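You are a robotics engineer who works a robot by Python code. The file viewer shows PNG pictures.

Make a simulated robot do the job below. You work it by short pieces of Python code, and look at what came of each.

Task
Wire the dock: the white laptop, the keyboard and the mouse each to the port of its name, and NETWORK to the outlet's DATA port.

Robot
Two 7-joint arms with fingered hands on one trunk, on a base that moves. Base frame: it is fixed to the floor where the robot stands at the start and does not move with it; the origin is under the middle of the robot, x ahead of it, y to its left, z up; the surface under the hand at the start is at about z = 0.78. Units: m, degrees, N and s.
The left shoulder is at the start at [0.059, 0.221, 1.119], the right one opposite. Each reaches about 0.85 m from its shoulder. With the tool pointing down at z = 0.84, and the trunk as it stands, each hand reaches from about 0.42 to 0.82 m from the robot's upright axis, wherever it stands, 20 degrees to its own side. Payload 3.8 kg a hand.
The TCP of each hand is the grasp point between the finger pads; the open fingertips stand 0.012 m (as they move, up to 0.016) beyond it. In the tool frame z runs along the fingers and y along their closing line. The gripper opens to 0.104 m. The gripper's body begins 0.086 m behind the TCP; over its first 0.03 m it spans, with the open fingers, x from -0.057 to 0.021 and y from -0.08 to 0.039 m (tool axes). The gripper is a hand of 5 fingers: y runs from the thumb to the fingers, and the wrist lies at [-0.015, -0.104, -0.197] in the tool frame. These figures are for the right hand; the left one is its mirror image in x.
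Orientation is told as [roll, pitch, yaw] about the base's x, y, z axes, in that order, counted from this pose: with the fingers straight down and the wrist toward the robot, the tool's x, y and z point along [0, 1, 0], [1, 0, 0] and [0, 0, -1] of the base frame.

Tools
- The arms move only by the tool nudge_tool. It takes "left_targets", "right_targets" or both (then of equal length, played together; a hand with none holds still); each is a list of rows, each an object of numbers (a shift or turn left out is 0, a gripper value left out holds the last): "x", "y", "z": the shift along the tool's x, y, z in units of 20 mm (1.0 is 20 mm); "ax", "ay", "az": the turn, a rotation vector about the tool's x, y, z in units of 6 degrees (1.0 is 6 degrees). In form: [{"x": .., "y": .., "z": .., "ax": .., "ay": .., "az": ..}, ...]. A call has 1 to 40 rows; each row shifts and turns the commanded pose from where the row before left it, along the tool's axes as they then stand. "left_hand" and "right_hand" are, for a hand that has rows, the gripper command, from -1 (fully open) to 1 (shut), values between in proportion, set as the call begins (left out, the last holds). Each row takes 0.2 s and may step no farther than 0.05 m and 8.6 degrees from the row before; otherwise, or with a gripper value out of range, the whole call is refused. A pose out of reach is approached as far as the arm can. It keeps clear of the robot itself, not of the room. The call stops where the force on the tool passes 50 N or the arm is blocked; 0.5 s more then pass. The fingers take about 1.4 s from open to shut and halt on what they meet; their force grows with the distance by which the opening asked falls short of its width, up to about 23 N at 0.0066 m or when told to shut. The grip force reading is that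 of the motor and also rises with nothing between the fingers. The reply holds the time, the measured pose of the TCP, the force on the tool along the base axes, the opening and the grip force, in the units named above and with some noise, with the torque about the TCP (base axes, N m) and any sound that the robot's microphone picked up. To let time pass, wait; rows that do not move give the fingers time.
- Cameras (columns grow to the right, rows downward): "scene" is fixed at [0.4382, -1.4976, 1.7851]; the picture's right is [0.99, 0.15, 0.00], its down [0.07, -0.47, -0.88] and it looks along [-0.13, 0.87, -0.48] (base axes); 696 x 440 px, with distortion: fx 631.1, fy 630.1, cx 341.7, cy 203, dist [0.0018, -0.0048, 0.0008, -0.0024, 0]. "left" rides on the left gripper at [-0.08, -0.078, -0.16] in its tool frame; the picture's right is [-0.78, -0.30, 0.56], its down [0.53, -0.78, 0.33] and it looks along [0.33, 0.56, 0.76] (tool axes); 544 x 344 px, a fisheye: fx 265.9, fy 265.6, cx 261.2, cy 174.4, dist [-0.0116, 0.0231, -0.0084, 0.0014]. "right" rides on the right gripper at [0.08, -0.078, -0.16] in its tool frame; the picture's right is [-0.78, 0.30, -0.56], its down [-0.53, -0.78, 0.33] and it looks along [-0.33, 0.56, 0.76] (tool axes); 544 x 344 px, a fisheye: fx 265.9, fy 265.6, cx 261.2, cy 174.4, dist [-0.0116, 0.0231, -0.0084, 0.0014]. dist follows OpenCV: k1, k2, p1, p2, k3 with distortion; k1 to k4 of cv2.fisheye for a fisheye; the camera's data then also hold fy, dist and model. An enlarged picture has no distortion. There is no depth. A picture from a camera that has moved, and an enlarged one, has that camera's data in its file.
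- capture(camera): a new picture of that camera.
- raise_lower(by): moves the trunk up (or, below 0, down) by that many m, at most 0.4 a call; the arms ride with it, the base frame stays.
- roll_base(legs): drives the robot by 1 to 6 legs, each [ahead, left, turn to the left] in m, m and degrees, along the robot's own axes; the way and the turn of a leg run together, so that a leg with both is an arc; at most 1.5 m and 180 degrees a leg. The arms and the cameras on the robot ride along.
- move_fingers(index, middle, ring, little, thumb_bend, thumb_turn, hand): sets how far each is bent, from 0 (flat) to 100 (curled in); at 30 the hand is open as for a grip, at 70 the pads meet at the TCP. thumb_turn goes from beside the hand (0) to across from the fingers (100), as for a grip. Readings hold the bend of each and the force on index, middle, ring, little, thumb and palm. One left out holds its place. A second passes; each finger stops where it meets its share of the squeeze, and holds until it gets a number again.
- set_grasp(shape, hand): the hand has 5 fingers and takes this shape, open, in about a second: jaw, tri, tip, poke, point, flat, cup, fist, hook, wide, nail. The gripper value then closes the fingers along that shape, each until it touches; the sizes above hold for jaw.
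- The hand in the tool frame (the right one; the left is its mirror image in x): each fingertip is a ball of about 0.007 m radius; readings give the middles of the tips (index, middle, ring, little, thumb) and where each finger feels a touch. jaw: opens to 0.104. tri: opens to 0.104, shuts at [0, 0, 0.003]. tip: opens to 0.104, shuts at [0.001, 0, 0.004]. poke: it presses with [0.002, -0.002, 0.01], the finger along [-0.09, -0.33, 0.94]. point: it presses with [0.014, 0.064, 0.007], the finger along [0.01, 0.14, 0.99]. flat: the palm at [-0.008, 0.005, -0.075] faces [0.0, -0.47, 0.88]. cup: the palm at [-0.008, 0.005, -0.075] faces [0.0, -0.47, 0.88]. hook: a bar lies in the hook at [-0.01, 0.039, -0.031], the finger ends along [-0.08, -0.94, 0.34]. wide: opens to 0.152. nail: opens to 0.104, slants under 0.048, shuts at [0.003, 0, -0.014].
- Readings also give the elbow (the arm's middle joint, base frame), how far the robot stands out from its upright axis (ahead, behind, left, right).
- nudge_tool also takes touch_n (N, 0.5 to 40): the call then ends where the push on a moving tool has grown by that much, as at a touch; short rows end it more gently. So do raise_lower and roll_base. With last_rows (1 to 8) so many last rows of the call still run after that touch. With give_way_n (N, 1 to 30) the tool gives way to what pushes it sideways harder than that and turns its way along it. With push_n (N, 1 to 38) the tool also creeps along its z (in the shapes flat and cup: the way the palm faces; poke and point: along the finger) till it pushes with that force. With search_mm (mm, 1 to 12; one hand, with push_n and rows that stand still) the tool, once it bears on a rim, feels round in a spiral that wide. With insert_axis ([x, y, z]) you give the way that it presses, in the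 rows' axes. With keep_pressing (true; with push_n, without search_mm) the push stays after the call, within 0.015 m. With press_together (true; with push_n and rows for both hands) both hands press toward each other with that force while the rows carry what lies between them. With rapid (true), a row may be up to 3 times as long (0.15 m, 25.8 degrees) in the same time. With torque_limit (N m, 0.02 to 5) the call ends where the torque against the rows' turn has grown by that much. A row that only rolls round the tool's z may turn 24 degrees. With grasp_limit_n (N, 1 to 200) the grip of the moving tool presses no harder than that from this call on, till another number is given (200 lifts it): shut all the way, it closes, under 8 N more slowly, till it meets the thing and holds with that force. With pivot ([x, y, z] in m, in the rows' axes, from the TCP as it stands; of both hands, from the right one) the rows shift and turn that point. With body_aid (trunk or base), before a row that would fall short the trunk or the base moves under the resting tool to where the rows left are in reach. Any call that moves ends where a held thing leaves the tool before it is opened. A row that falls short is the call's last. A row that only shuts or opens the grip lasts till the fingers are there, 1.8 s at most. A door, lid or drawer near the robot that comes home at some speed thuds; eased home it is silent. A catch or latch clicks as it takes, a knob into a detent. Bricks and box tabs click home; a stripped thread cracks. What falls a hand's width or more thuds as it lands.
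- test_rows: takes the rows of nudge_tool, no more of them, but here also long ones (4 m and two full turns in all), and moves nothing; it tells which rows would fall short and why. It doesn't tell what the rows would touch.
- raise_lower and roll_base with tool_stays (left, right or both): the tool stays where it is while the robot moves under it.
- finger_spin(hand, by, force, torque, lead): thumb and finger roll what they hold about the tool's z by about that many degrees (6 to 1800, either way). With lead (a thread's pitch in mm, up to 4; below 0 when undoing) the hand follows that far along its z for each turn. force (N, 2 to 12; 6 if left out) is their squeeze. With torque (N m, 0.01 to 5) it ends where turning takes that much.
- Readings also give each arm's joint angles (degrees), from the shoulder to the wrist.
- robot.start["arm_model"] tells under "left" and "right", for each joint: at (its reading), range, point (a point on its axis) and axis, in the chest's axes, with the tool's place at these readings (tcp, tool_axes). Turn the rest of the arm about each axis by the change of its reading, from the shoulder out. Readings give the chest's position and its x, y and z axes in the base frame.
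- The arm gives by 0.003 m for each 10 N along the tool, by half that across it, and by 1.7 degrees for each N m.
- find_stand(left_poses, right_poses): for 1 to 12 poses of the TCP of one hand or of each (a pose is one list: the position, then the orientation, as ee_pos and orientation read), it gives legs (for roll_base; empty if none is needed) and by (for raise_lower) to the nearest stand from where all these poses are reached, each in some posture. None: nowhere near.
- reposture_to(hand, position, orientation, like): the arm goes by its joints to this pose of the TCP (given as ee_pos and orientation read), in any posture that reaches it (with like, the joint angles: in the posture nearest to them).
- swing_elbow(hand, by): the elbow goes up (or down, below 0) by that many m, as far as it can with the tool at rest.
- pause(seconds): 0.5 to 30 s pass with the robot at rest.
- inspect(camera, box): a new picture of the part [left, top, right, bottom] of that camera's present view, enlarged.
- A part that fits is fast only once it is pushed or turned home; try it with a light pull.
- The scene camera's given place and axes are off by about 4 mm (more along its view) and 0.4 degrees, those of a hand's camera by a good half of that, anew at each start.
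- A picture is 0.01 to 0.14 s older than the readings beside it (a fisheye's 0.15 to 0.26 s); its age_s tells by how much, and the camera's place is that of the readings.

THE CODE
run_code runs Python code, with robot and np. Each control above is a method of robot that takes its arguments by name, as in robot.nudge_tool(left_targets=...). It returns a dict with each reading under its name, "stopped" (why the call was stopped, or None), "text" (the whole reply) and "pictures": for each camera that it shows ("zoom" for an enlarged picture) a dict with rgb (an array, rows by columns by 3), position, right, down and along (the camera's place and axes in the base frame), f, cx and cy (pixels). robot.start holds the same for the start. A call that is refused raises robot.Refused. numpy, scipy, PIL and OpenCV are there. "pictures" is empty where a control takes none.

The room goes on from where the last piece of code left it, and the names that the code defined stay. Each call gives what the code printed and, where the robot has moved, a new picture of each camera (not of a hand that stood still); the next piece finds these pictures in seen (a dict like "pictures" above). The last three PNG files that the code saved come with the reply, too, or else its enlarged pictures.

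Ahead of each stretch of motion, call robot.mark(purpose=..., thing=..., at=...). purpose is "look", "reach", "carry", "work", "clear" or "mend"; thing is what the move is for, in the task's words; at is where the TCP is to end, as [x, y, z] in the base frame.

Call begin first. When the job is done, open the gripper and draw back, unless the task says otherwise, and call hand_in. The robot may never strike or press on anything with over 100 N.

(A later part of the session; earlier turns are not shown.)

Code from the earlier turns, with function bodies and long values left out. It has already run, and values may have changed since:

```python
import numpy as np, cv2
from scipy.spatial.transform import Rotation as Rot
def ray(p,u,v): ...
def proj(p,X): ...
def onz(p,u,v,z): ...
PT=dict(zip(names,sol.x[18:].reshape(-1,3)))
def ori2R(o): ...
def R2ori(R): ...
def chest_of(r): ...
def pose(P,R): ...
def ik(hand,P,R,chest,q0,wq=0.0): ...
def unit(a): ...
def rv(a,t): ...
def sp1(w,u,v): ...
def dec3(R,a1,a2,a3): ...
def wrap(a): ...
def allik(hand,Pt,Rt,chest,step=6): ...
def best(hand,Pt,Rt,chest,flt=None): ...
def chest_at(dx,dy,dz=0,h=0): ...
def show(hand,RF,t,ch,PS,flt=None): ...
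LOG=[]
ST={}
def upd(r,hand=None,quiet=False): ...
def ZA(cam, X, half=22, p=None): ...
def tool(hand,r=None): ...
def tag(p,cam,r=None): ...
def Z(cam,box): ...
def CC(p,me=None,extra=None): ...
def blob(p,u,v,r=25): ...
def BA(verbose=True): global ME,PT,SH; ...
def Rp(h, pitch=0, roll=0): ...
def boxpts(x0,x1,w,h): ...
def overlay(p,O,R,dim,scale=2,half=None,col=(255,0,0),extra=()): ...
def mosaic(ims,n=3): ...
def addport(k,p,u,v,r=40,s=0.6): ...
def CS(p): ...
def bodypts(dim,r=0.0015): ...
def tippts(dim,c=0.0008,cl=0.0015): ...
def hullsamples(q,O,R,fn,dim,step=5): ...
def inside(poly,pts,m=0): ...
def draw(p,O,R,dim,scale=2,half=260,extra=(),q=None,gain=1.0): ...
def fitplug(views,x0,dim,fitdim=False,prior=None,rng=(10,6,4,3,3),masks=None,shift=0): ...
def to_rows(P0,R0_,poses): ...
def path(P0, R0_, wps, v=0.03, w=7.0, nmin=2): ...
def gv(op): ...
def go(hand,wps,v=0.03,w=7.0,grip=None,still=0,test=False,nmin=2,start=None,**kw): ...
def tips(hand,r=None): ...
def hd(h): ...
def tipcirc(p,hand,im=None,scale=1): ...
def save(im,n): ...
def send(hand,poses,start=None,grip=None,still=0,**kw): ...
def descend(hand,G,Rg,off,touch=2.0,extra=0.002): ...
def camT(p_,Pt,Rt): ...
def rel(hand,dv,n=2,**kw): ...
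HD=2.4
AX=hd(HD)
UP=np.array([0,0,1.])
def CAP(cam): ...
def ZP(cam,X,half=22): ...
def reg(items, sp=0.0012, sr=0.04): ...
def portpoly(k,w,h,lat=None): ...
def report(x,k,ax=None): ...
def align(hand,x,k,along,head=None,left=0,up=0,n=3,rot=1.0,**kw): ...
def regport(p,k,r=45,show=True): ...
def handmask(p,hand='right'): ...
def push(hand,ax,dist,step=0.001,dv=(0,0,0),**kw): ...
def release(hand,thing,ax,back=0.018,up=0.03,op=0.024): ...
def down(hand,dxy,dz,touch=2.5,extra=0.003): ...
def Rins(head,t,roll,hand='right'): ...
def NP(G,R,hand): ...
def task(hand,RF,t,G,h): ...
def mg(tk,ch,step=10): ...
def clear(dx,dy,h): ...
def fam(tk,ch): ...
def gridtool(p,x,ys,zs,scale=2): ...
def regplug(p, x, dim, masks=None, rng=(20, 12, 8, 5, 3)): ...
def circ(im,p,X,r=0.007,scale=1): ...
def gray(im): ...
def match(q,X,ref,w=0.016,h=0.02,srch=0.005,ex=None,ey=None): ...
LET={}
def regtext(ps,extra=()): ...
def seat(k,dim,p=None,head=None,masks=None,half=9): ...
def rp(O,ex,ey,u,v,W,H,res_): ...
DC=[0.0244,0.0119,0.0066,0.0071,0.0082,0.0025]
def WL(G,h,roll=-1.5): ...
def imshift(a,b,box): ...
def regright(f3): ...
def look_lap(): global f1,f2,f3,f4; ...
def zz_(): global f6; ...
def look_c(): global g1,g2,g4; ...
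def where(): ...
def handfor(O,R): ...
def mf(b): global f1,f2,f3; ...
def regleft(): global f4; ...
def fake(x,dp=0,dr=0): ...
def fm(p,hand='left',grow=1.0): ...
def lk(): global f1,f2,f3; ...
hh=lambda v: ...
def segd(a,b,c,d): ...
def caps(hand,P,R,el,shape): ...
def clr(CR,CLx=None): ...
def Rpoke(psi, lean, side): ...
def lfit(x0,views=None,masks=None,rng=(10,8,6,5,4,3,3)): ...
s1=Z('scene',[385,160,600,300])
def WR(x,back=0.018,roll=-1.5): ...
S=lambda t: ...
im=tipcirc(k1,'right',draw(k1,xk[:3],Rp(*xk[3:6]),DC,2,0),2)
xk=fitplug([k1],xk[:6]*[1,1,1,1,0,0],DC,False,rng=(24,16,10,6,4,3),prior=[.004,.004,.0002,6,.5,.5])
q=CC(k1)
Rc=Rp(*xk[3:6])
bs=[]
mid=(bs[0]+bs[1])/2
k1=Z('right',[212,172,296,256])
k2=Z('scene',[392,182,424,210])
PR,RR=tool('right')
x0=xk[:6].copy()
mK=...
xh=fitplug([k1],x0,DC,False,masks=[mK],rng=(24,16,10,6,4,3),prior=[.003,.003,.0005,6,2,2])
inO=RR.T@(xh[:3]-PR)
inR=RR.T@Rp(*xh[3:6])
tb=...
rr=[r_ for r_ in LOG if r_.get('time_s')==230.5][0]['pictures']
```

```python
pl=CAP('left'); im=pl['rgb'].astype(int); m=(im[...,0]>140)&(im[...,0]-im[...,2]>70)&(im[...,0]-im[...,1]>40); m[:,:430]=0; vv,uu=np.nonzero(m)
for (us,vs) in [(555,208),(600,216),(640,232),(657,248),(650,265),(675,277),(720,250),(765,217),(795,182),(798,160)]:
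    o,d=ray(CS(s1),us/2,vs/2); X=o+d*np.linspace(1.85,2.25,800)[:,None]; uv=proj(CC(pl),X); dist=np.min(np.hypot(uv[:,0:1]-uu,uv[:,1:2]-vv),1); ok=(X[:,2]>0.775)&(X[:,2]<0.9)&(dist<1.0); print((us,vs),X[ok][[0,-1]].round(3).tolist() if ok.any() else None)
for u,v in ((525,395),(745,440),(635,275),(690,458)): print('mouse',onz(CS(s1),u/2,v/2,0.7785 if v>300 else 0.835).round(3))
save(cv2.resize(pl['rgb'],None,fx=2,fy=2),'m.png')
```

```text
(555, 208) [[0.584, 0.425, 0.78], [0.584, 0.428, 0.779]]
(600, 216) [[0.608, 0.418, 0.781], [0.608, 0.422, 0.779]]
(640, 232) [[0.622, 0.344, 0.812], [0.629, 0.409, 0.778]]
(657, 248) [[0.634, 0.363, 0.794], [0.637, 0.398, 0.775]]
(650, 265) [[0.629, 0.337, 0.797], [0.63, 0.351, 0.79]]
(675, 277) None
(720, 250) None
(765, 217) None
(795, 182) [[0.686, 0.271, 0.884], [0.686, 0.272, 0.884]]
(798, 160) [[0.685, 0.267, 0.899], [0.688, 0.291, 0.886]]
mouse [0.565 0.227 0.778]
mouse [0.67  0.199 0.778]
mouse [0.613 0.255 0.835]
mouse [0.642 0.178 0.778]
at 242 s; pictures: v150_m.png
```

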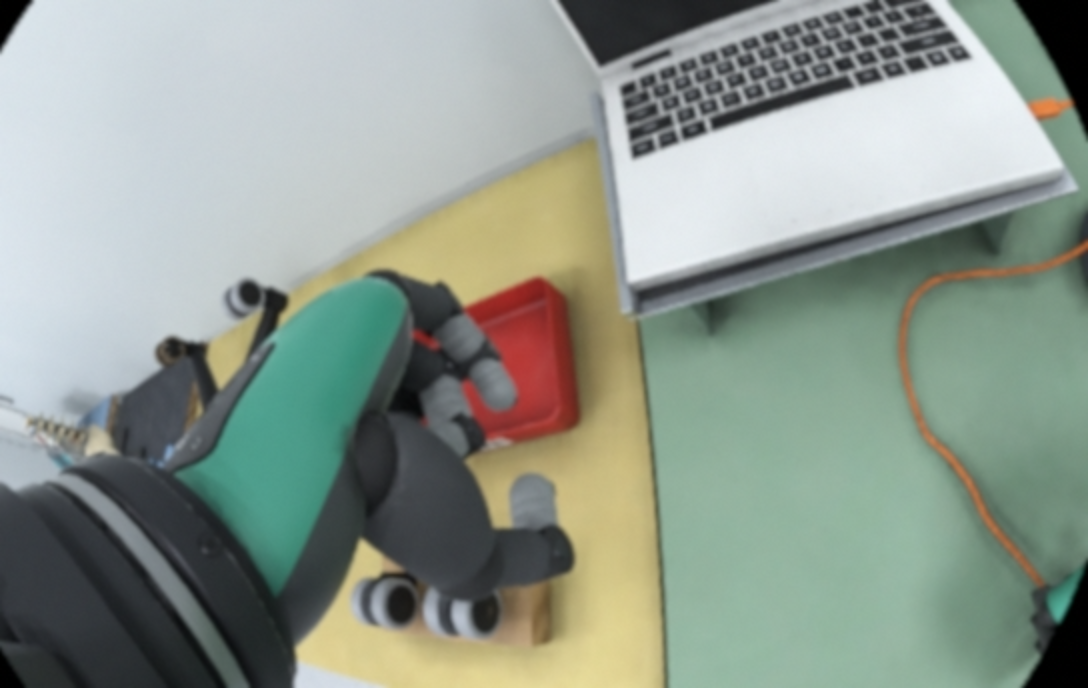

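```python
ch=chest_of(ST)
def handfor(O,R): Rh=R@inR.T; return O-Rh@inO,Rh
Pe,Re=handfor(PT['LAPTOP']-AX*(DC[3]+0.008)+UP*0.001,Rp(HD,0,0)); print(Pe,np.round(R2ori(Re),1))
def Rlean(h,lean,dirn):
    # plug heading h; fingers leaned away from the shoulder by lean
    return rv(hd(dirn-90),np.radians(lean))@Rp(h)@inR.T
PR,RR=tool('right')
wC=[([0.39,0.27,0.90],Rlean(-135,5,60)),([0.46,0.08,0.99],Rlean(-105,22,45)),([0.57,-0.09,0.99],Rlean(-55,30,15)),([0.68,-0.055,0.90],Rlean(-12,12,10)),(Pe-AX*0.012+UP*0.02,Re),(Pe,Re)]
poses=go('right',wC,v=0.035,w=7,test=True)
q=np.array(ST['right_joint angles']); A1=np.array([0.685,0.272,0.896])
for P_,R_ in poses:
    o=allik('right',P_,R_,ch,6); o=[x for x in o if x[1][5]>0 and x[1][0]>0]
    if not o: print('no ik',P_); continue
    b=min(o,key=lambda x:np.linalg.norm(x[1]-q)-1.5*min(x[0],25)); q=b[1]; rear=P_+R_@(inO+inR@[-0.03,0,0])
    print(P_.round(3),round(b[0]),q.round(0),b[2].round(2),'chord',np.linalg.norm(rear-A1).round(2))
```

```text
[ 0.7319 -0.009   0.8078] [  0.6  -0.2 -90. ]
30 every row is in reach
right fingertips at the last pose, as now bent (base frame): [[0.735, -0.019, 0.82], [0.722, -0.007, 0.866], [0.705, -0.005, 0.871], [0.693, -0.004, 0.876], [0.734, 0.004, 0.822]]
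[0.376 0.325 0.808] 29 [ 73.  14. -79.  90. -95.  62. 143.] [ 0.46 -0.08  0.99] chord 0.32
[0.379 0.312 0.838] 28 [ 76.  17. -78.  95. -92.  63. 144.] [ 0.48 -0.09  1.01] chord 0.31
[0.383 0.295 0.869] 28 [ 79.  21. -78. 100. -89.  64. 144.] [ 0.49 -0.11  1.03] chord 0.3
[0.388 0.276 0.894] 28 [ 82.  25. -77. 104. -86.  65. 144.] [ 0.49 -0.13  1.04] chord 0.29
[0.395 0.254 0.914] 32 [ 84.  29. -75. 108. -83.  67. 140.] [ 0.49 -0.15  1.06] chord 0.29
[0.403 0.227 0.933] 32 [ 85.  34. -73. 112. -80.  70. 135.] [ 0.5  -0.17  1.07] chord 0.28
[0.414 0.196 0.952] 29 [ 86.  39. -70. 115. -76.  73. 129.] [ 0.49 -0.2   1.07] chord 0.29
[0.425 0.164 0.968] 26 [ 86.  44. -67. 118. -73.  77. 122.] [ 0.49 -0.23  1.08] chord 0.29
[0.438 0.132 0.98 ] 23 [ 84.  50. -62. 121. -70.  81. 115.] [ 0.48 -0.25  1.08] chord 0.3
[0.45  0.102 0.988] 22 [ 81.  54. -57. 122. -68.  85. 108.] [ 0.47 -0.28  1.08] chord 0.31
[0.462 0.075 0.99 ] 21 [ 77.  57. -52. 123. -67.  90. 100.] [ 0.46 -0.29  1.07] chord 0.31
[0.475 0.049 0.99 ] 18 [ 76.  59. -49. 122. -67.  97.  94.] [ 0.46 -0.3   1.07] chord 0.32
[0.487 0.021 0.99 ] 16 [ 84.  63. -57. 122. -65.  99.  86.] [ 0.45 -0.31  1.1 ] chord 0.33
[ 0.501 -0.007  0.99 ] 10 [ 81.  65. -54. 122. -67. 105.  80.] [ 0.44 -0.32  1.09] chord 0.35
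[ 0.514 -0.034  0.99 ] 4 [ 79.  66. -51. 122. -70. 111.  73.] [ 0.44 -0.33  1.09] chord 0.36
[ 0.528 -0.057  0.99 ] 4 [ 89.  71. -62. 122. -71. 111.  64.] [ 0.43 -0.34  1.11] chord 0.38
[ 0.543 -0.075  0.99 ] 0 [ 88.  71. -61. 121. -75. 115.  57.] [ 0.43 -0.35  1.11] chord 0.39
[ 0.557 -0.087  0.99 ] 3 [104.  73. -79. 121. -78. 112.  49.] [ 0.42 -0.35  1.14] chord 0.39
[ 0.572 -0.09   0.99 ] 1 [105.  72. -80. 120. -82. 114.  43.] [ 0.43 -0.35  1.14] chord 0.39
[ 0.587 -0.089  0.986] 3 [119.  69. -98. 116. -81. 112.  35.] [ 0.43 -0.34  1.16] chord 0.38
[ 0.603 -0.086  0.978] 1 [115.  66. -96. 112. -85. 114.  27.] [ 0.44 -0.32  1.16] chord 0.38
[ 0.62  -0.081  0.965] 4 [ 122.   62. -108.  108.  -85.  111.   19.] [ 0.45 -0.31  1.18] chord 0.37
[ 0.636 -0.076  0.95 ] 7 [ 126.   56. -116.  104.  -85.  108.   12.] [ 0.46 -0.29  1.19] chord 0.35
[ 0.653 -0.069  0.932] 11 [ 127.   51. -122.   99.  -86.  104.    5.] [ 0.47 -0.26  1.2 ] chord 0.34
[ 0.669 -0.061  0.914] 14 [ 126.   45. -127.   94.  -86.  101.   -2.] [ 0.48 -0.24  1.21] chord 0.33
[ 0.684 -0.052  0.895] 16 [ 125.   40. -131.   88.  -85.   98.  -10.] [ 0.48 -0.21  1.21] chord 0.32
[ 0.698 -0.033  0.871] 16 [ 117.   35. -126.   79.  -88.   99.  -18.] [ 0.49 -0.18  1.18] chord 0.3
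[ 0.712 -0.013  0.842] 19 [ 113.   28. -128.   69.  -86.   96.  -27.] [ 0.5  -0.15  1.16] chord 0.29
[ 0.726 -0.009  0.818] 19 [ 107.   25. -125.   60.  -89.   96.  -34.] [ 0.5  -0.13  1.14] chord 0.29
[ 0.732 -0.009  0.808] 19 [ 104.   24. -124.   57.  -91.   96.  -35.] [ 0.5  -0.12  1.13] chord 0.29
at 242 s; pictures: scene
```

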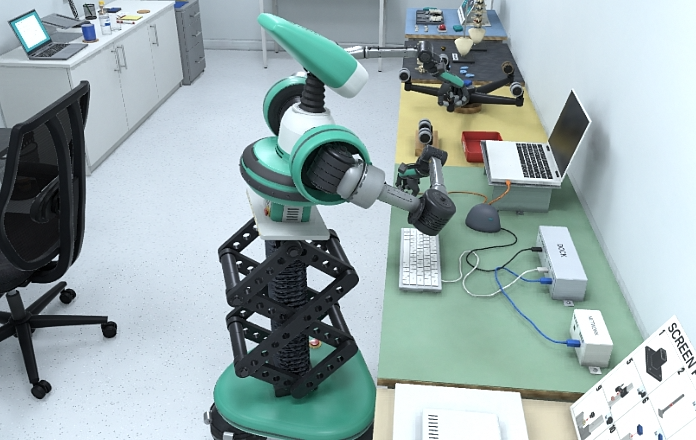

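```python
wC=[([0.39,0.27,0.90],Rlean(-138,10,65)),([0.45,0.05,0.98],Rlean(-125,32,40)),([0.55,-0.13,0.975],Rlean(-90,45,5)),([0.67,-0.085,0.905],Rlean(-30,25,5)),(Pe-AX*0.012+UP*0.025,Rlean(HD-4,3,5)),(Pe+UP*0.002,Re)]
poses=go('right',wC,v=0.04,w=7.5,test=True)
q=np.array(ST['right_joint angles'])
for P_,R_ in poses:
    o=allik('right',P_,R_,ch,6); o=[x for x in o if x[1][5]>0 and x[1][0]>0]
    if not o: print('no ik',P_); continue
    b=min(o,key=lambda x:np.linalg.norm(x[1]-q)-1.5*min(x[0],25)); q=b[1]; rear=P_+R_@(inO+inR@[-0.03,0,0]); CR=caps('right',P_,R_,b[2],'nail')
    print(P_.round(3),round(b[0]),q.round(0),b[2].round(2),'chord',np.linalg.norm(rear-A1).round(2),'cam',CR[0][1].round(2),'low',round(min(min(a[2],b_[2])-r_ for n,a,b_,r_ in CR),3))
```

```text
32 every row is in reach
right fingertips at the last pose, as now bent (base frame): [[0.735, -0.019, 0.821], [0.723, -0.007, 0.867], [0.706, -0.005, 0.873], [0.694, -0.004, 0.878], [0.734, 0.004, 0.823]]
[0.376 0.324 0.81 ] 29 [ 68.  14. -74.  91. -99.  65. 143.] [ 0.46 -0.08  0.98] chord 0.32 cam [0.36 0.21 0.97] low 0.816
[0.38  0.309 0.845] 27 [ 72.  18. -73.  98. -97.  65. 145.] [ 0.47 -0.1   0.99] chord 0.3 cam [0.36 0.19 1.  ] low 0.851
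[0.385 0.29  0.879] 26 [ 75.  24. -72. 105. -95.  64. 146.] [ 0.48 -0.13  1.01] chord 0.29 cam [0.37 0.16 1.02] low 0.884
[0.391 0.267 0.903] 26 [ 76.  29. -71. 111. -93.  64. 146.] [ 0.49 -0.15  1.02] chord 0.29 cam [0.37 0.13 1.04] low 0.908
[0.398 0.238 0.922] 27 [ 77.  35. -68. 117. -92.  65. 144.] [ 0.49 -0.18  1.03] chord 0.29 cam [0.37 0.1  1.06] low 0.926
[0.406 0.203 0.939] 20 [ 76.  42. -64. 124. -90.  67. 141.] [ 0.48 -0.22  1.04] chord 0.29 cam [0.38 0.06 1.07] low 0.943
[0.416 0.165 0.955] 14 [ 73.  49. -58. 130. -88.  69. 136.] [ 0.47 -0.26  1.04] chord 0.29 cam [0.38 0.02 1.08] low 0.957
[0.426 0.126 0.968] 9 [ 74.  60. -56. 135. -82.  67. 128.] [ 0.45 -0.3   1.06] chord 0.31 cam [ 0.39 -0.02  1.09] low 0.969
[0.437 0.088 0.976] 6 [ 72.  70. -52. 138. -75.  65. 119.] [ 0.42 -0.35  1.08] chord 0.32 cam [ 0.4  -0.07  1.09] low 0.976
[0.448 0.054 0.98 ] 3 [ 61.  80. -40. 141. -70.  63. 108.] [ 0.39 -0.38  1.1 ] chord 0.33 cam [ 0.41 -0.1   1.09] low 0.978
[0.461 0.022 0.98 ] 4 [ 71.  86. -49. 140. -66.  66. 100.] [ 0.37 -0.39  1.12] chord 0.35 cam [ 0.42 -0.13  1.09] low 0.975
[ 0.475 -0.014  0.98 ] 5 [ 29.  93.  -6. 139. -64.  70.  91.] [ 0.35 -0.4   1.14] chord 0.37 cam [ 0.43 -0.16  1.1 ] low 0.973
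[ 0.49  -0.049  0.979] 5 [ 37. 104. -16. 139. -59.  68.  80.] [ 0.32 -0.41  1.19] chord 0.39 cam [ 0.45 -0.18  1.11] low 0.97
[ 0.506 -0.081  0.978] 6 [ 40. 109. -20. 138. -60.  69.  72.] [ 0.3  -0.41  1.21] chord 0.4 cam [ 0.46 -0.21  1.12] low 0.967
[ 0.522 -0.108  0.977] 7 [ 38. 115. -20. 137. -61.  68.  65.] [ 0.29 -0.41  1.24] chord 0.42 cam [ 0.47 -0.22  1.13] low 0.964
[ 0.537 -0.125  0.976] 7 [ 37. 115. -20. 137. -67.  71.  63.] [ 0.29 -0.4   1.24] chord 0.43 cam [ 0.48 -0.23  1.13] low 0.961
[ 0.552 -0.13   0.975] 8 [ 31. 115. -15. 136. -72.  72.  62.] [ 0.3  -0.4   1.24] chord 0.43 cam [ 0.5  -0.22  1.14] low 0.958
[ 0.566 -0.129  0.972] 12 [ 19. 114.  -5. 132. -73.  75.  56.] [ 0.33 -0.39  1.24] chord 0.42 cam [ 0.52 -0.21  1.14] low 0.957
[ 0.581 -0.126  0.967] 17 [  8. 120.   3. 127. -70.  73.  49.] [ 0.34 -0.36  1.27] chord 0.41 cam [ 0.55 -0.2   1.14] low 0.953
[ 0.596 -0.123  0.96 ] 15 [  1. 132.   4. 123. -63.  67.  39.] [ 0.35 -0.32  1.31] chord 0.41 cam [ 0.58 -0.19  1.14] low 0.948
[ 0.61  -0.117  0.952] 2 [ 72.  74. -51. 119. -97. 113.  41.] [ 0.41 -0.36  1.09] chord 0.4 cam [ 0.61 -0.17  1.14] low 0.942
[ 0.624 -0.112  0.943] 5 [ 92.  72. -76. 115. -97. 110.  36.] [ 0.43 -0.35  1.11] chord 0.39 cam [ 0.63 -0.15  1.13] low 0.934
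[ 0.638 -0.105  0.933] 3 [  92.   68.  -78.  111. -100.  112.   29.] [ 0.44 -0.33  1.11] chord 0.38 cam [ 0.65 -0.13  1.13] low 0.926
[ 0.651 -0.097  0.922] 1 [  92.   64.  -80.  107. -104.  114.   23.] [ 0.45 -0.31  1.11] chord 0.37 cam [ 0.67 -0.11  1.12] low 0.918
[ 0.663 -0.09   0.911] 3 [ 100.   60.  -92.  103. -103.  112.   17.] [ 0.46 -0.29  1.12] chord 0.36 cam [ 0.69 -0.08  1.1 ] low 0.909
[ 0.675 -0.08   0.9  ] 6 [ 106.   55. -102.   98. -102.  109.   11.] [ 0.47 -0.28  1.14] chord 0.35 cam [ 0.71 -0.06  1.09] low 0.9
[ 0.684 -0.064  0.889] 9 [ 110.   50. -109.   92.  -99.  106.    4.] [ 0.48 -0.25  1.15] chord 0.33 cam [ 0.73 -0.03  1.08] low 0.891
[ 0.693 -0.044  0.877] 12 [ 112.   43. -114.   85.  -95.  103.   -4.] [ 0.49 -0.22  1.16] chord 0.31 cam [ 0.75 -0.    1.06] low 0.88
[ 0.703 -0.024  0.862] 14 [ 111.   36. -118.   78.  -92.  101.  -12.] [ 0.5  -0.18  1.16] chord 0.3 cam [0.77 0.03 1.04] low 0.866
[ 0.713 -0.012  0.844] 16 [ 110.   30. -122.   69.  -90.   99.  -22.] [ 0.5  -0.15  1.15] chord 0.29 cam [0.79 0.05 1.01] low 0.849
[ 0.725 -0.009  0.823] 19 [ 107.   25. -125.   61.  -89.   96.  -31.] [ 0.5  -0.13  1.14] chord 0.29 cam [0.8  0.07 0.99] low 0.828
[ 0.732 -0.009  0.81 ] 19 [ 104.   24. -124.   57.  -90.   96.  -35.] [ 0.5  -0.12  1.13] chord 0.29 cam [0.81 0.07 0.97] low 0.815
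at 242 s; pictures: scene
```

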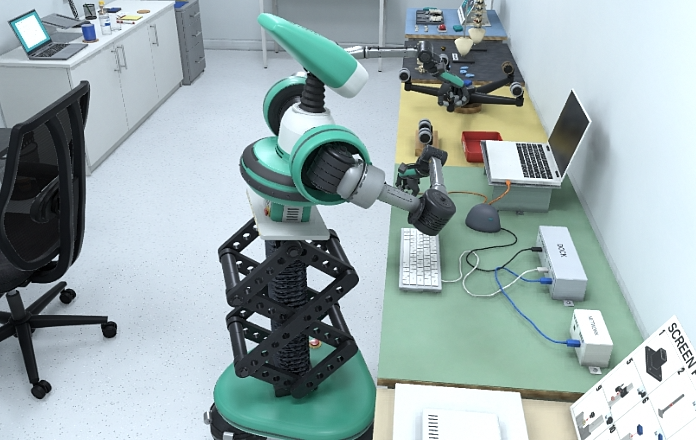

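```python
for P_,hs in (([0.50,0.12,0.97],(-125,-110)),([0.59,-0.03,0.97],(-100,-80)),([0.67,-0.14,0.95],(-80,-60,-40)),([0.70,-0.07,0.89],(-35,-20))):
    for h in hs:
        out=[]
        for lean in (0,15,30,45):
            for dirn in (-40,-20,0,20,40):
                R_=Rlean(h,lean,dirn); o=[x for x in allik('right',P_,R_,ch,12) if x[1][5]>0 and x[1][0]>40 and x[1][1]<72 and x[2][2]>0.98]
                if o: b=max(o,key=lambda x:x[0]); out.append((round(b[0]),lean,dirn,b[1].round(0).tolist()))
        print(P_,h,sorted(out,reverse=True)[:2])
```

```text
[0.5, 0.12, 0.97] -125 [(40, 0, 40, [116.0, 47.0, -103.0, 100.0, -44.0, 75.0, 107.0]), (40, 0, 20, [116.0, 47.0, -103.0, 100.0, -44.0, 75.0, 107.0])]
[0.5, 0.12, 0.97] -110 [(38, 15, 0, [121.0, 44.0, -104.0, 105.0, -54.0, 77.0, 101.0]), (37, 15, 20, [121.0, 47.0, -105.0, 107.0, -52.0, 73.0, 97.0])]
[0.59, -0.03, 0.97] -100 [(32, 30, 20, [131.0, 72.0, -114.0, 112.0, -63.0, 82.0, 69.0]), (28, 30, 0, [128.0, 66.0, -111.0, 112.0, -69.0, 87.0, 78.0])]
[0.59, -0.03, 0.97] -80 [(27, 30, 40, [128.0, 70.0, -111.0, 109.0, -61.0, 88.0, 49.0]), (25, 30, 20, [128.0, 66.0, -111.0, 111.0, -68.0, 90.0, 58.0])]
[0.67, -0.14, 0.95] -80 [(16, 30, -20, [133.0, 60.0, -126.0, 94.0, -77.0, 99.0, 48.0]), (16, 15, 40, [132.0, -7.0, 130.0, 77.0, 40.0, 94.0, -34.0])]
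[0.67, -0.14, 0.95] -60 [(16, 30, 0, [138.0, 63.0, -131.0, 100.0, -81.0, 97.0, 31.0]), (14, 0, 40, [127.0, -9.0, 133.0, 66.0, 23.0, 99.0, -40.0])]
[0.67, -0.14, 0.95] -40 [(14, 30, 0, [137.0, 61.0, -131.0, 105.0, -91.0, 101.0, 20.0]), (12, 30, 20, [122.0, 72.0, -109.0, 106.0, -94.0, 103.0, 13.0])]
[0.7, -0.07, 0.89] -35 [(37, 45, 40, [110.0, 72.0, -105.0, 107.0, -99.0, 78.0, 11.0]), (27, 45, 20, [109.0, 65.0, -107.0, 109.0, -111.0, 88.0, 25.0])]
[0.7, -0.07, 0.89] -20 [(24, 45, 20, [108.0, 64.0, -109.0, 113.0, -121.0, 91.0, 18.0]), (24, 30, 20, [122.0, 54.0, -123.0, 101.0, -101.0, 91.0, 8.0])]
at 242 s; pictures: none, as the robot has not moved
```

```python
wC=[([0.41,0.27,0.89],Rlean(-138,2,40)),([0.51,0.10,0.98],Rlean(-125,14,20)),([0.62,-0.165,0.975],Rlean(-95,38,0)),([0.69,-0.085,0.90],Rlean(-35,32,15)),(Pe-AX*0.012+UP*0.028,Rlean(HD-5,5,15)),(Pe+UP*0.002,Re)]
poses=go('right',wC,v=0.04,w=7.5,test=True)
q=np.array(ST['right_joint angles'])
for P_,R_ in poses:
    o=allik('right',P_,R_,ch,6); o=[x for x in o if x[1][5]>0 and x[1][0]>40]
    if not o: print('no ik',P_); continue
    b=min(o,key=lambda x:np.linalg.norm(x[1]-q)-2*min(x[0],25)); q=b[1]; rear=P_+R_@(inO+inR@[-0.03,0,0]); CR=caps('right',P_,R_,b[2],'nail')
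    print(P_.round(3),round(b[0]),q.round(0),b[2].round(2),'chord',np.linalg.norm(rear-A1).round(2),'low',round(min(min(a[2],b_[2])-r_ for n,a,b_,r_ in CR),3))
```

```text
34 every row is in reach
right fingertips at the last pose, as now bent (base frame): [[0.735, -0.019, 0.822], [0.723, -0.007, 0.868], [0.706, -0.005, 0.874], [0.694, -0.004, 0.878], [0.734, 0.004, 0.824]]
[0.379 0.324 0.808] 29 [ 73.  14. -78.  90. -95.  62. 143.] [ 0.46 -0.08  0.99] chord 0.31 low 0.814
[0.388 0.308 0.838] 28 [ 76.  18. -78.  94. -92.  64. 144.] [ 0.48 -0.1   1.01] chord 0.3 low 0.843
[0.399 0.289 0.868] 28 [ 79.  21. -76.  98. -88.  66. 144.] [ 0.49 -0.11  1.03] chord 0.28 low 0.873
[0.411 0.268 0.892] 29 [ 81.  26. -75. 101. -85.  68. 143.] [ 0.49 -0.13  1.04] chord 0.27 low 0.897
[0.426 0.244 0.913] 32 [ 83.  30. -73. 104. -83.  71. 140.] [ 0.49 -0.15  1.05] chord 0.26 low 0.917
[0.443 0.217 0.934] 35 [ 84.  34. -71. 107. -80.  74. 137.] [ 0.5  -0.18  1.06] chord 0.25 low 0.937
[0.461 0.188 0.953] 36 [ 85.  39. -67. 108. -77.  78. 132.] [ 0.49 -0.2   1.07] chord 0.24 low 0.956
[0.479 0.157 0.968] 33 [ 84.  44. -64. 110. -75.  82. 127.] [ 0.49 -0.22  1.07] chord 0.25 low 0.97
[0.497 0.126 0.977] 30 [ 83.  48. -60. 111. -74.  85. 122.] [ 0.48 -0.25  1.07] chord 0.25 low 0.979
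[0.513 0.094 0.98 ] 26 [ 80.  52. -56. 112. -73.  89. 116.] [ 0.47 -0.27  1.07] chord 0.26 low 0.98
[0.528 0.057 0.98 ] 25 [ 85.  59. -61. 113. -71.  90. 109.] [ 0.46 -0.29  1.09] chord 0.28 low 0.978
[0.544 0.014 0.98 ] 24 [ 91.  66. -67. 114. -69.  91. 100.] [ 0.45 -0.32  1.11] chord 0.3 low 0.976
[ 0.559 -0.031  0.979] 24 [100.  73. -77. 115. -68.  91.  91.] [ 0.42 -0.35  1.13] chord 0.34 low 0.974
[ 0.574 -0.074  0.978] 19 [ 93.  78. -69. 115. -71.  96.  83.] [ 0.4  -0.37  1.12] chord 0.37 low 0.971
[ 0.588 -0.113  0.978] 16 [ 80.  82. -56. 115. -75.  99.  75.] [ 0.39 -0.38  1.12] chord 0.4 low 0.969
[ 0.601 -0.144  0.977] 14 [ 61.  84. -36. 115. -79. 101.  68.] [ 0.37 -0.39  1.11] chord 0.43 low 0.966
[ 0.613 -0.162  0.976] 13 [ 46.  84. -21. 115. -83. 102.  62.] [ 0.37 -0.39  1.11] chord 0.44 low 0.964
[ 0.624 -0.165  0.974] 13 [ 53.  84. -29. 115. -87. 102.  57.] [ 0.37 -0.39  1.11] chord 0.44 low 0.961
[ 0.634 -0.161  0.97 ] 6 [ 52.  78. -26. 113. -92. 109.  51.] [ 0.39 -0.38  1.09] chord 0.44 low 0.958
[ 0.643 -0.155  0.964] 5 [ 61.  76. -37. 111. -95. 110.  45.] [ 0.4  -0.37  1.09] chord 0.43 low 0.952
[ 0.652 -0.146  0.955] 4 [ 68.  74. -46. 109. -98. 111.  40.] [ 0.41 -0.36  1.09] chord 0.42 low 0.944
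[ 0.661 -0.135  0.945] 4 [  73.   71.  -52.  108. -101.  111.   35.] [ 0.42 -0.35  1.09] chord 0.41 low 0.934
[ 0.669 -0.123  0.934] 4 [  75.   68.  -57.  106. -105.  111.   29.] [ 0.43 -0.34  1.08] chord 0.39 low 0.924
[ 0.676 -0.11   0.922] 3 [  77.   65.  -61.  105. -108.  112.   24.] [ 0.44 -0.32  1.08] chord 0.38 low 0.914
[ 0.683 -0.098  0.911] 3 [  78.   63.  -64.  103. -112.  112.   19.] [ 0.45 -0.31  1.08] chord 0.37 low 0.904
[ 0.689 -0.086  0.901] 3 [  79.   60.  -67.  102. -116.  112.   13.] [ 0.45 -0.3   1.07] chord 0.35 low 0.895
[ 0.695 -0.073  0.892] 2 [  80.   56.  -69.   97. -117.  113.    7.] [ 0.46 -0.28  1.07] chord 0.34 low 0.888
[ 0.699 -0.058  0.883] 4 [  88.   52.  -80.   92. -113.  111.    2.] [ 0.48 -0.26  1.09] chord 0.33 low 0.881
[ 0.703 -0.042  0.874] 6 [  94.   48.  -89.   87. -109.  109.   -3.] [ 0.49 -0.24  1.1 ] chord 0.31 low 0.874
[ 0.707 -0.027  0.865] 7 [  98.   43.  -97.   81. -106.  108.   -9.] [ 0.49 -0.21  1.11] chord 0.3 low 0.866
[ 0.712 -0.015  0.853] 9 [ 101.   37. -103.   75. -104.  106.  -16.] [ 0.5  -0.19  1.12] chord 0.29 low 0.856
[ 0.719 -0.01   0.839] 11 [ 101.   33. -108.   68. -102.  104.  -24.] [ 0.5  -0.16  1.12] chord 0.29 low 0.843
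[ 0.727 -0.009  0.82 ] 14 [ 101.   28. -112.   61. -100.  101.  -32.] [ 0.5  -0.14  1.12] chord 0.29 low 0.825
[ 0.732 -0.009  0.81 ] 16 [ 102.   25. -117.   57.  -96.   99.  -35.] [ 0.5  -0.13  1.12] chord 0.29 low 0.815
at 242 s; pictures: scene
```

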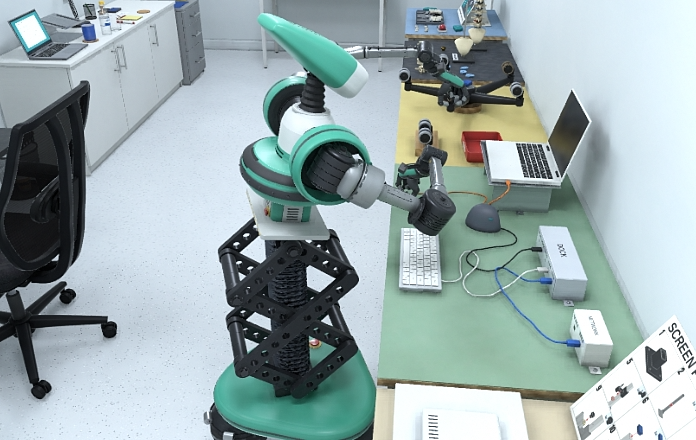

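```python
wC2=wC[:4]+[(Pe-AX*0.006+UP*0.022,Re)]
robot.mark(purpose='carry',thing='laptop cable plug',at=Pe.tolist())
r=go('right',wC2,v=0.04,w=7.5,still=2); print(ST['right_fingertips'],ST['right_elbow'])
s1=Z('scene',[385,160,600,300]); k1=Z('right',[205,165,295,265]); k2=ZP('scene',PT['LAPTOP']-AX*0.02+UP*0.012,14)
save(cv2.resize(s1['rgb'],None,fx=2,fy=2,interpolation=cv2.INTER_CUBIC),'a.png'); save(mosaic([k1['rgb'],k2['rgb']]),'m.png')
```

```text
right t 249.3 stop None pos [0.726, -0.0087, 0.8282] ori [0.8, -0.1, -89.7] F [0.5, 0.0, -0.7] T [-0.01, -0.01, 0.01] open 0.0071 grip 11.4 ff [9.8, 0.1, 0.0, 0.0, 9.9, 0.0] q [93.6, 30.3, -96.9, 61.2, -111.7, 108.7, -36.1]
  rows 36 err mm [ 0.1  0.5 -1.6] deg [ 0.08 -0.22  0.32]
   ["right joints allow a turn about the tool's z of: [40.0, -130.0]", 'right_touch: [[0.0012, 0.0043, -0.0096], -, -, -, [0.0023, -0.0079, -0.0097]]']
[[0.0041, 0.0097, -0.0143], [-0.0079, -0.002, -0.0594], [-0.0254, -0.0035, -0.0647], [-0.0359, -0.0047, -0.0712], [0.0037, -0.0124, -0.0142]] [0.5005, -0.1532, 1.0933]
scene [385, 160, 600, 300] 3.14 times;
right [205, 165, 295, 265] 5.15 times;
scene [523, 241, 551, 269] 14.75 times
at 249 s; pictures: scene, right, v151_a.png, v152_m.png
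```

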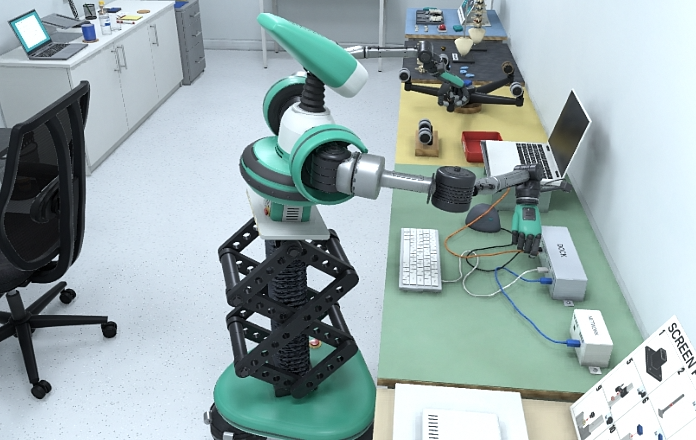

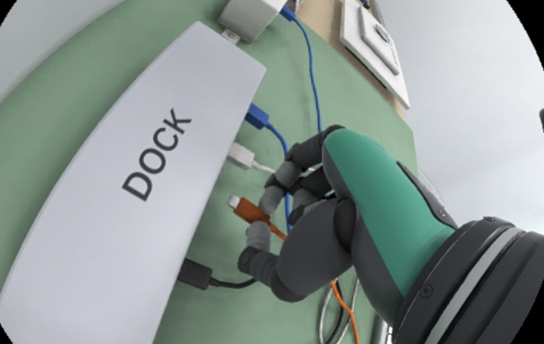

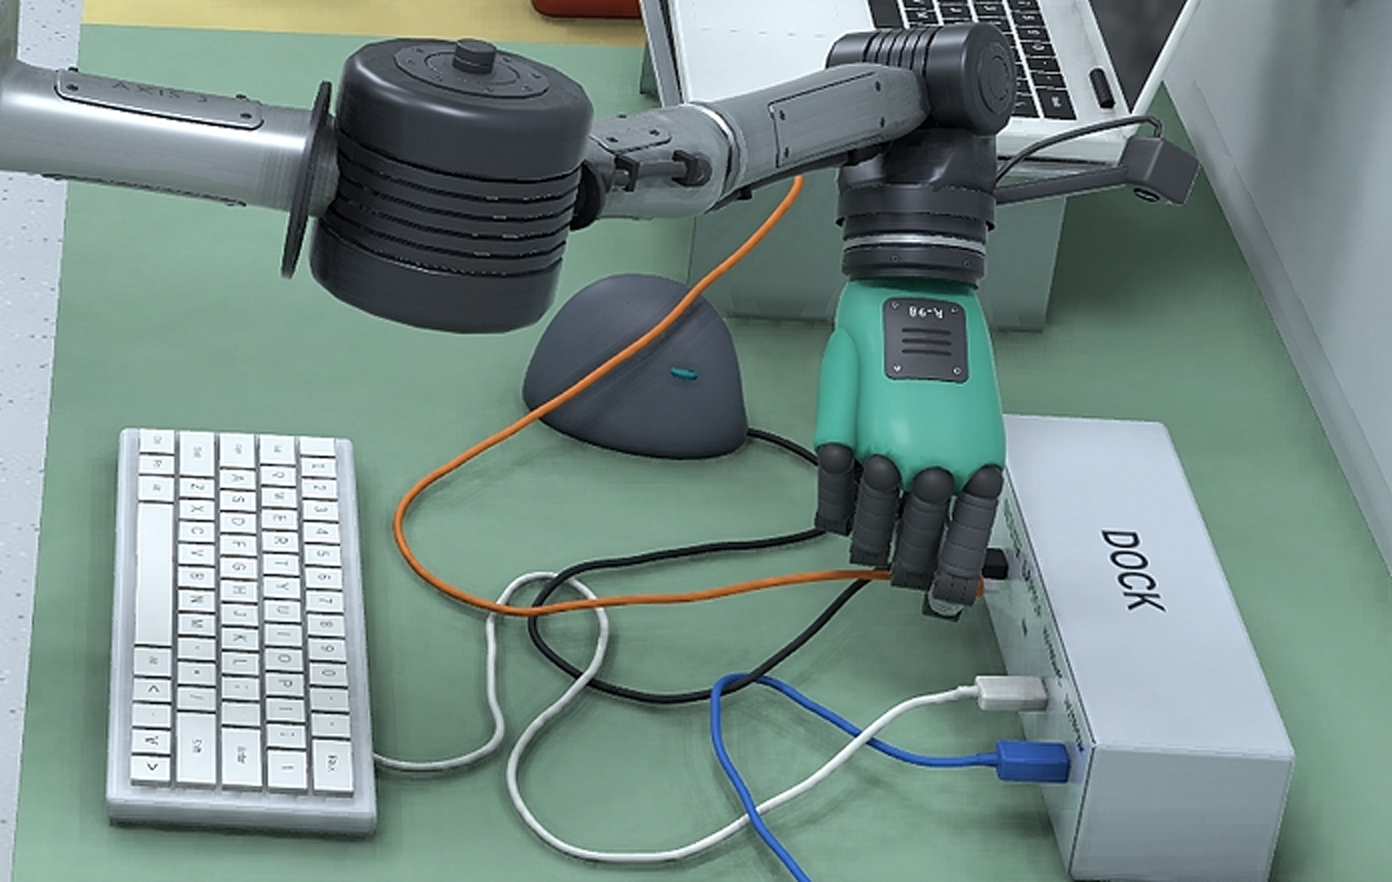

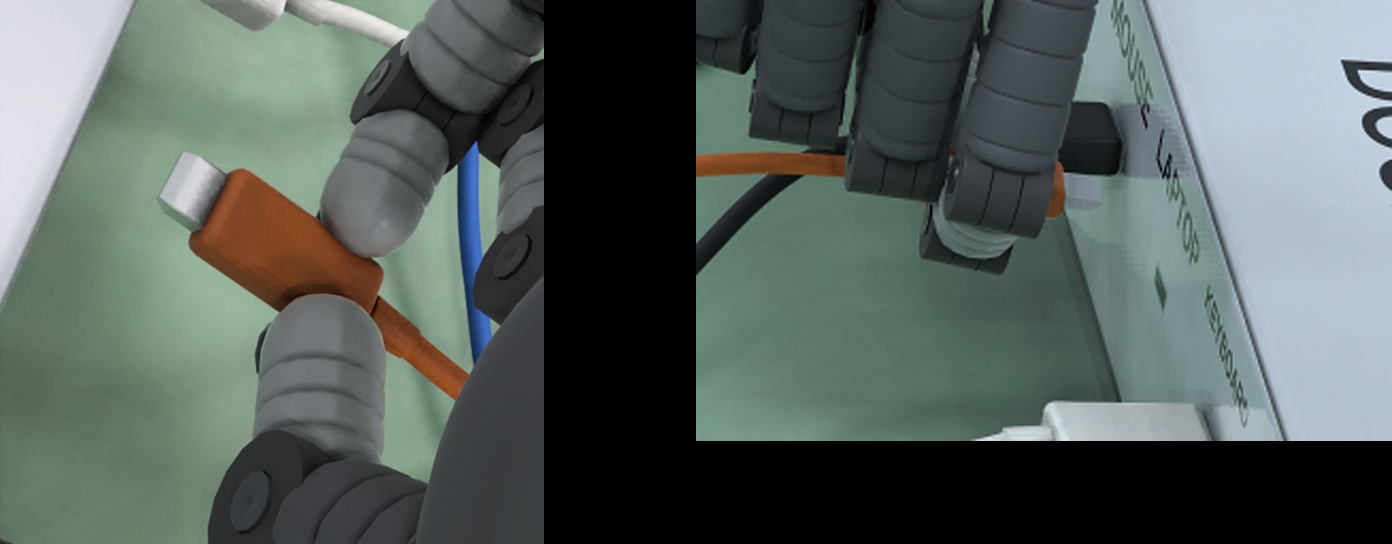

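```python
t1=Z('right',[110,100,200,205]); save(t1['rgb'],'a.png')
regtext([t1])
PR,RR=tool('right'); O=PR+RR@inO; e=Rot.from_matrix(RR@inR).as_euler('ZYX',degrees=True)
mK=[[(255,345),(280,305),(325,292),(365,305),(388,350),(388,544),(250,544)],[(316,210),(345,110),(455,120),(430,215),(390,258),(345,250)]]
xh=fitplug([k1],np.r_[O,e[0],-e[1],e[2]],DC,False,masks=[mK],rng=(20,14,10,6,4,3),prior=[.003,.003,.001,5,4,4]); report(xh,'LAPTOP')
save(mosaic([draw(k1,xh[:3],Rp(*xh[3:6]),DC,2,330),draw(k2,xh[:3],Rp(*xh[3:6]),DC,4,330,[portpoly('LAPTOP',0.00955,0.00355)],gain=1.4)]),'m.png')
```

```text
right [110, 100, 200, 205] 4.48 times;
D 0.97; O 0.97; C 0.97; K 0.97; reg [ 0.08 -0.36  0.13] [-0.   -0.   -0.03] [-1.4 -0.9 -0.3 -0.2  0.6  0.4  1.5  0.9]
fit [ 0.7482 -0.0081  0.8385] [-3.9 -0.6 -1.8] [24.4 11.9  6.6  7.1  8.2  2.5] med px 0.21 n 96 shift [[0.0, -0.0]]
tip rel port: along -14.4 left -2.0 up 21.6 | heading -6.3 pitch -0.6 roll -1.8
at 249 s; pictures: v153_a.png, v154_m.png
```

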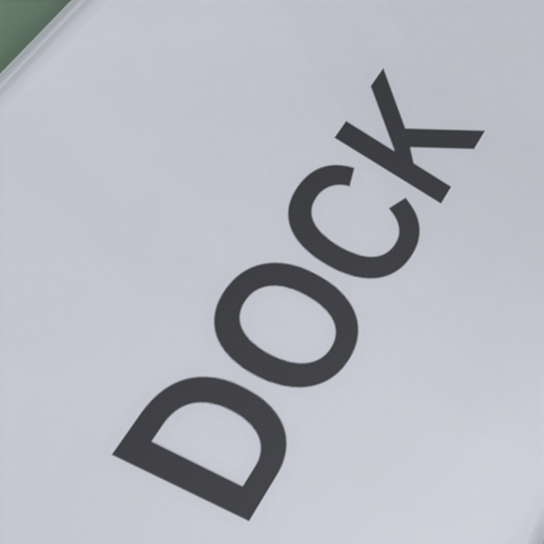

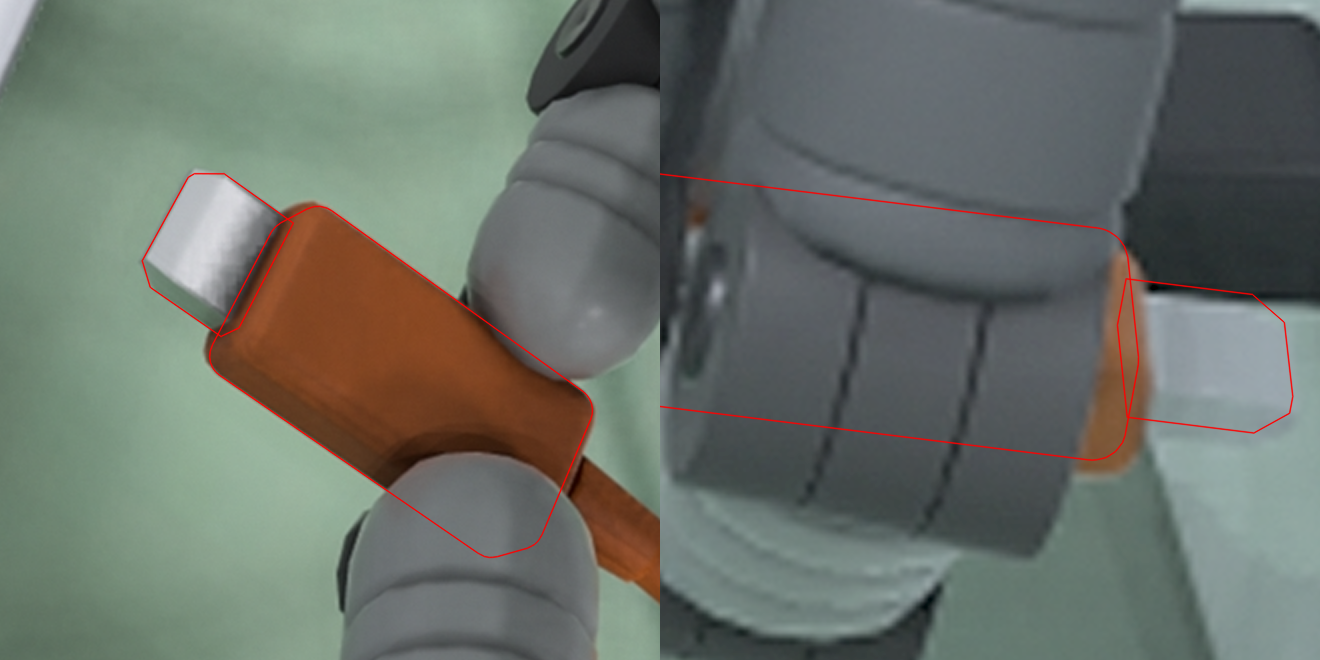

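```python
mS2=[[(0,0),(398,0),(385,110),(358,165),(350,215),(345,240),(310,275),(0,275)]]
y=fitplug([k1,k2],xh[:6],DC,True,masks=[mK,mS2],rng=(8,6,4,3,3),prior=[.002,.002,.002,5,5,4],shift=0.7); report(y,'LAPTOP')
save(mosaic([draw(k1,y[:3],Rp(*y[3:6]),y[6:],2,330),draw(k2,y[:3],Rp(*y[3:6]),y[6:],4,330,[portpoly('LAPTOP',0.00955,0.00355)],gain=1.4)]),'m.png')
im=cv2.resize(k2['rgb'][230:330,420:520],None,fx=6,fy=6,interpolation=cv2.INTER_CUBIC); cv2.polylines(im,[(((proj(CS(k2),portpoly('LAPTOP',0.00955,0.00355))-[420,230])+0.5)*6).astype(np.int32)],True,(255,0,0),1); save(im,'n.png')
```

```text
fit [ 0.7486 -0.0084  0.838 ] [-3.7 -0.3 -0.2] [25.4 12.   6.5  6.6  8.2  2.5] med px 0.25 n 133 shift [[0.2, 0.2], [1.4, 0.2]]
tip rel port: along -14.6 left -2.2 up 21.1 | heading -6.1 pitch -0.3 roll -0.2
at 249 s; pictures: v155_m.png, v156_n.png
```

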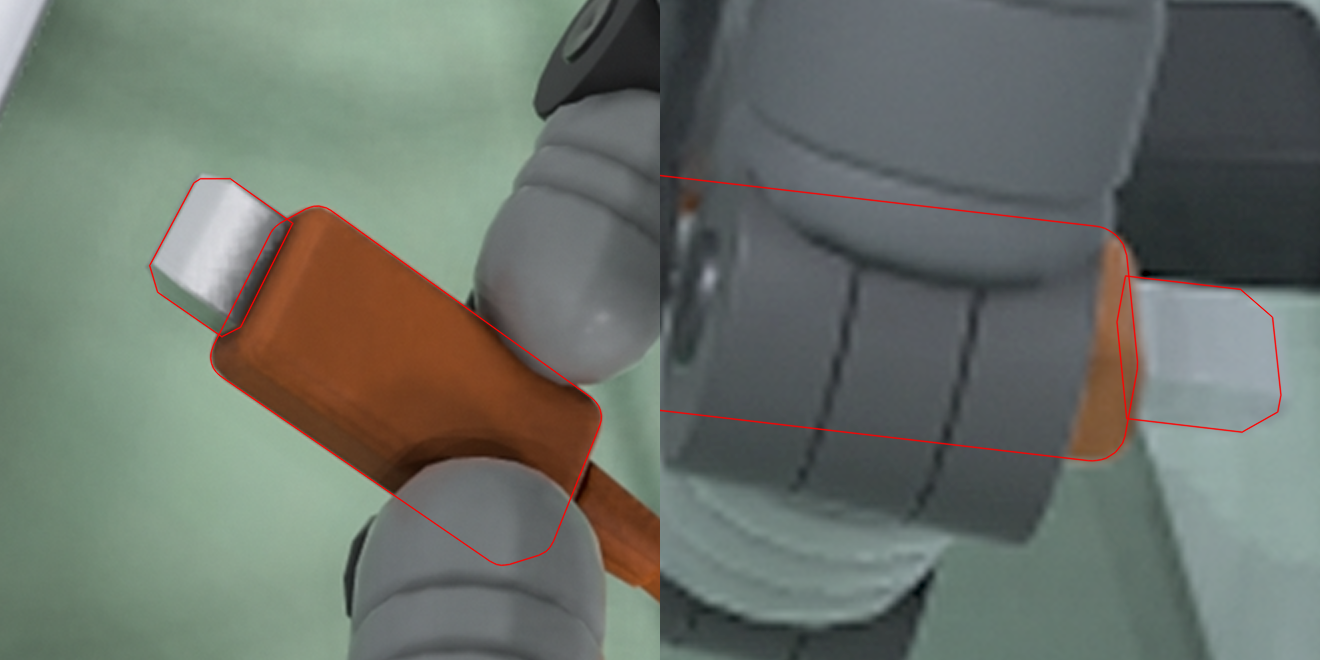

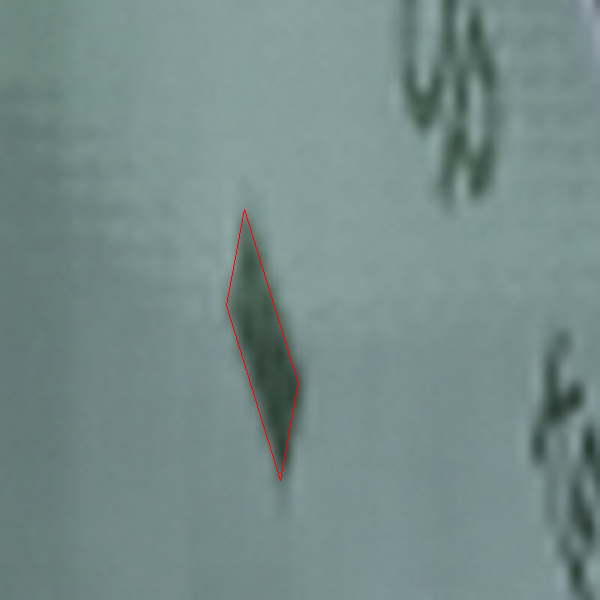

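```python
DC2=[0.0254,0.012,0.0065,0.0066,0.0082,0.0025]
robot.mark(purpose='carry',thing='laptop cable plug',at=(Pe+AX*0.005).tolist())
xp=align('right',y,'LAPTOP',-0.003,n=5,touch_n=2.5); print(ST['right_fingertips'],ST['right_elbow'])
def lk2():
    global t1,k1,k2
    p=CAP('right'); c=proj(CC(p),np.mean([X for X,_ in LET.values()],0))[0]
    t1=Z('right',[int(c[0]-52),int(c[1]-58),int(c[0]+52),int(c[1]+58)]); regtext([t1]); k1=Z('right',[205,165,295,265]); k2=Z('scene',[527,246,555,274])
lk2(); save(mosaic([k1['rgb'],k2['rgb']]),'m.png'); save(t1['rgb'],'a.png')
```

```text
right t 251.0 stop None pos [0.7369, -0.0085, 0.8072] ori [1.1, 0.1, -83.9] F [-0.6, -0.2, 0.4] T [0.02, -0.01, 0.0] open 0.0073 grip 11.8 ff [10.7, 0.0, 0.1, 0.1, 10.7, 0.1] q [92.3, 29.8, -98.6, 60.1, -114.3, 103.6, -41.0]
  rows 7 err mm [-0.7  0.5  0.3] deg [ 0.06 -0.03 -0.25]
   ['right_mean force: [0.15, -0.05, -0.35]', 'right_touch: [[-0.0003, 0.0045, -0.0091], -, -, -, [0.0007, -0.008, -0.0099]]']
[[0.003, 0.0091, -0.0137], [-0.0079, -0.002, -0.0594], [-0.0254, -0.0035, -0.0647], [-0.0359, -0.0047, -0.0712], [0.0028, -0.0131, -0.0142]] [0.4989, -0.1504, 1.0843]
right [139, 77, 243, 193] 4.16 times;
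D 0.96; O 0.96; C 0.96; K 0.97; reg [ 0.65 -0.22 -1.52] [ 0. -0. -0.] [ 0.1 -0.4 -0.2  0.1 -0.1  0.2  0.1  0.2]
right [205, 165, 295, 265] 5.15 times;
scene [527, 246, 555, 274] 14.75 times
at 251 s; pictures: scene, right, v157_m.png, v158_a.png
```

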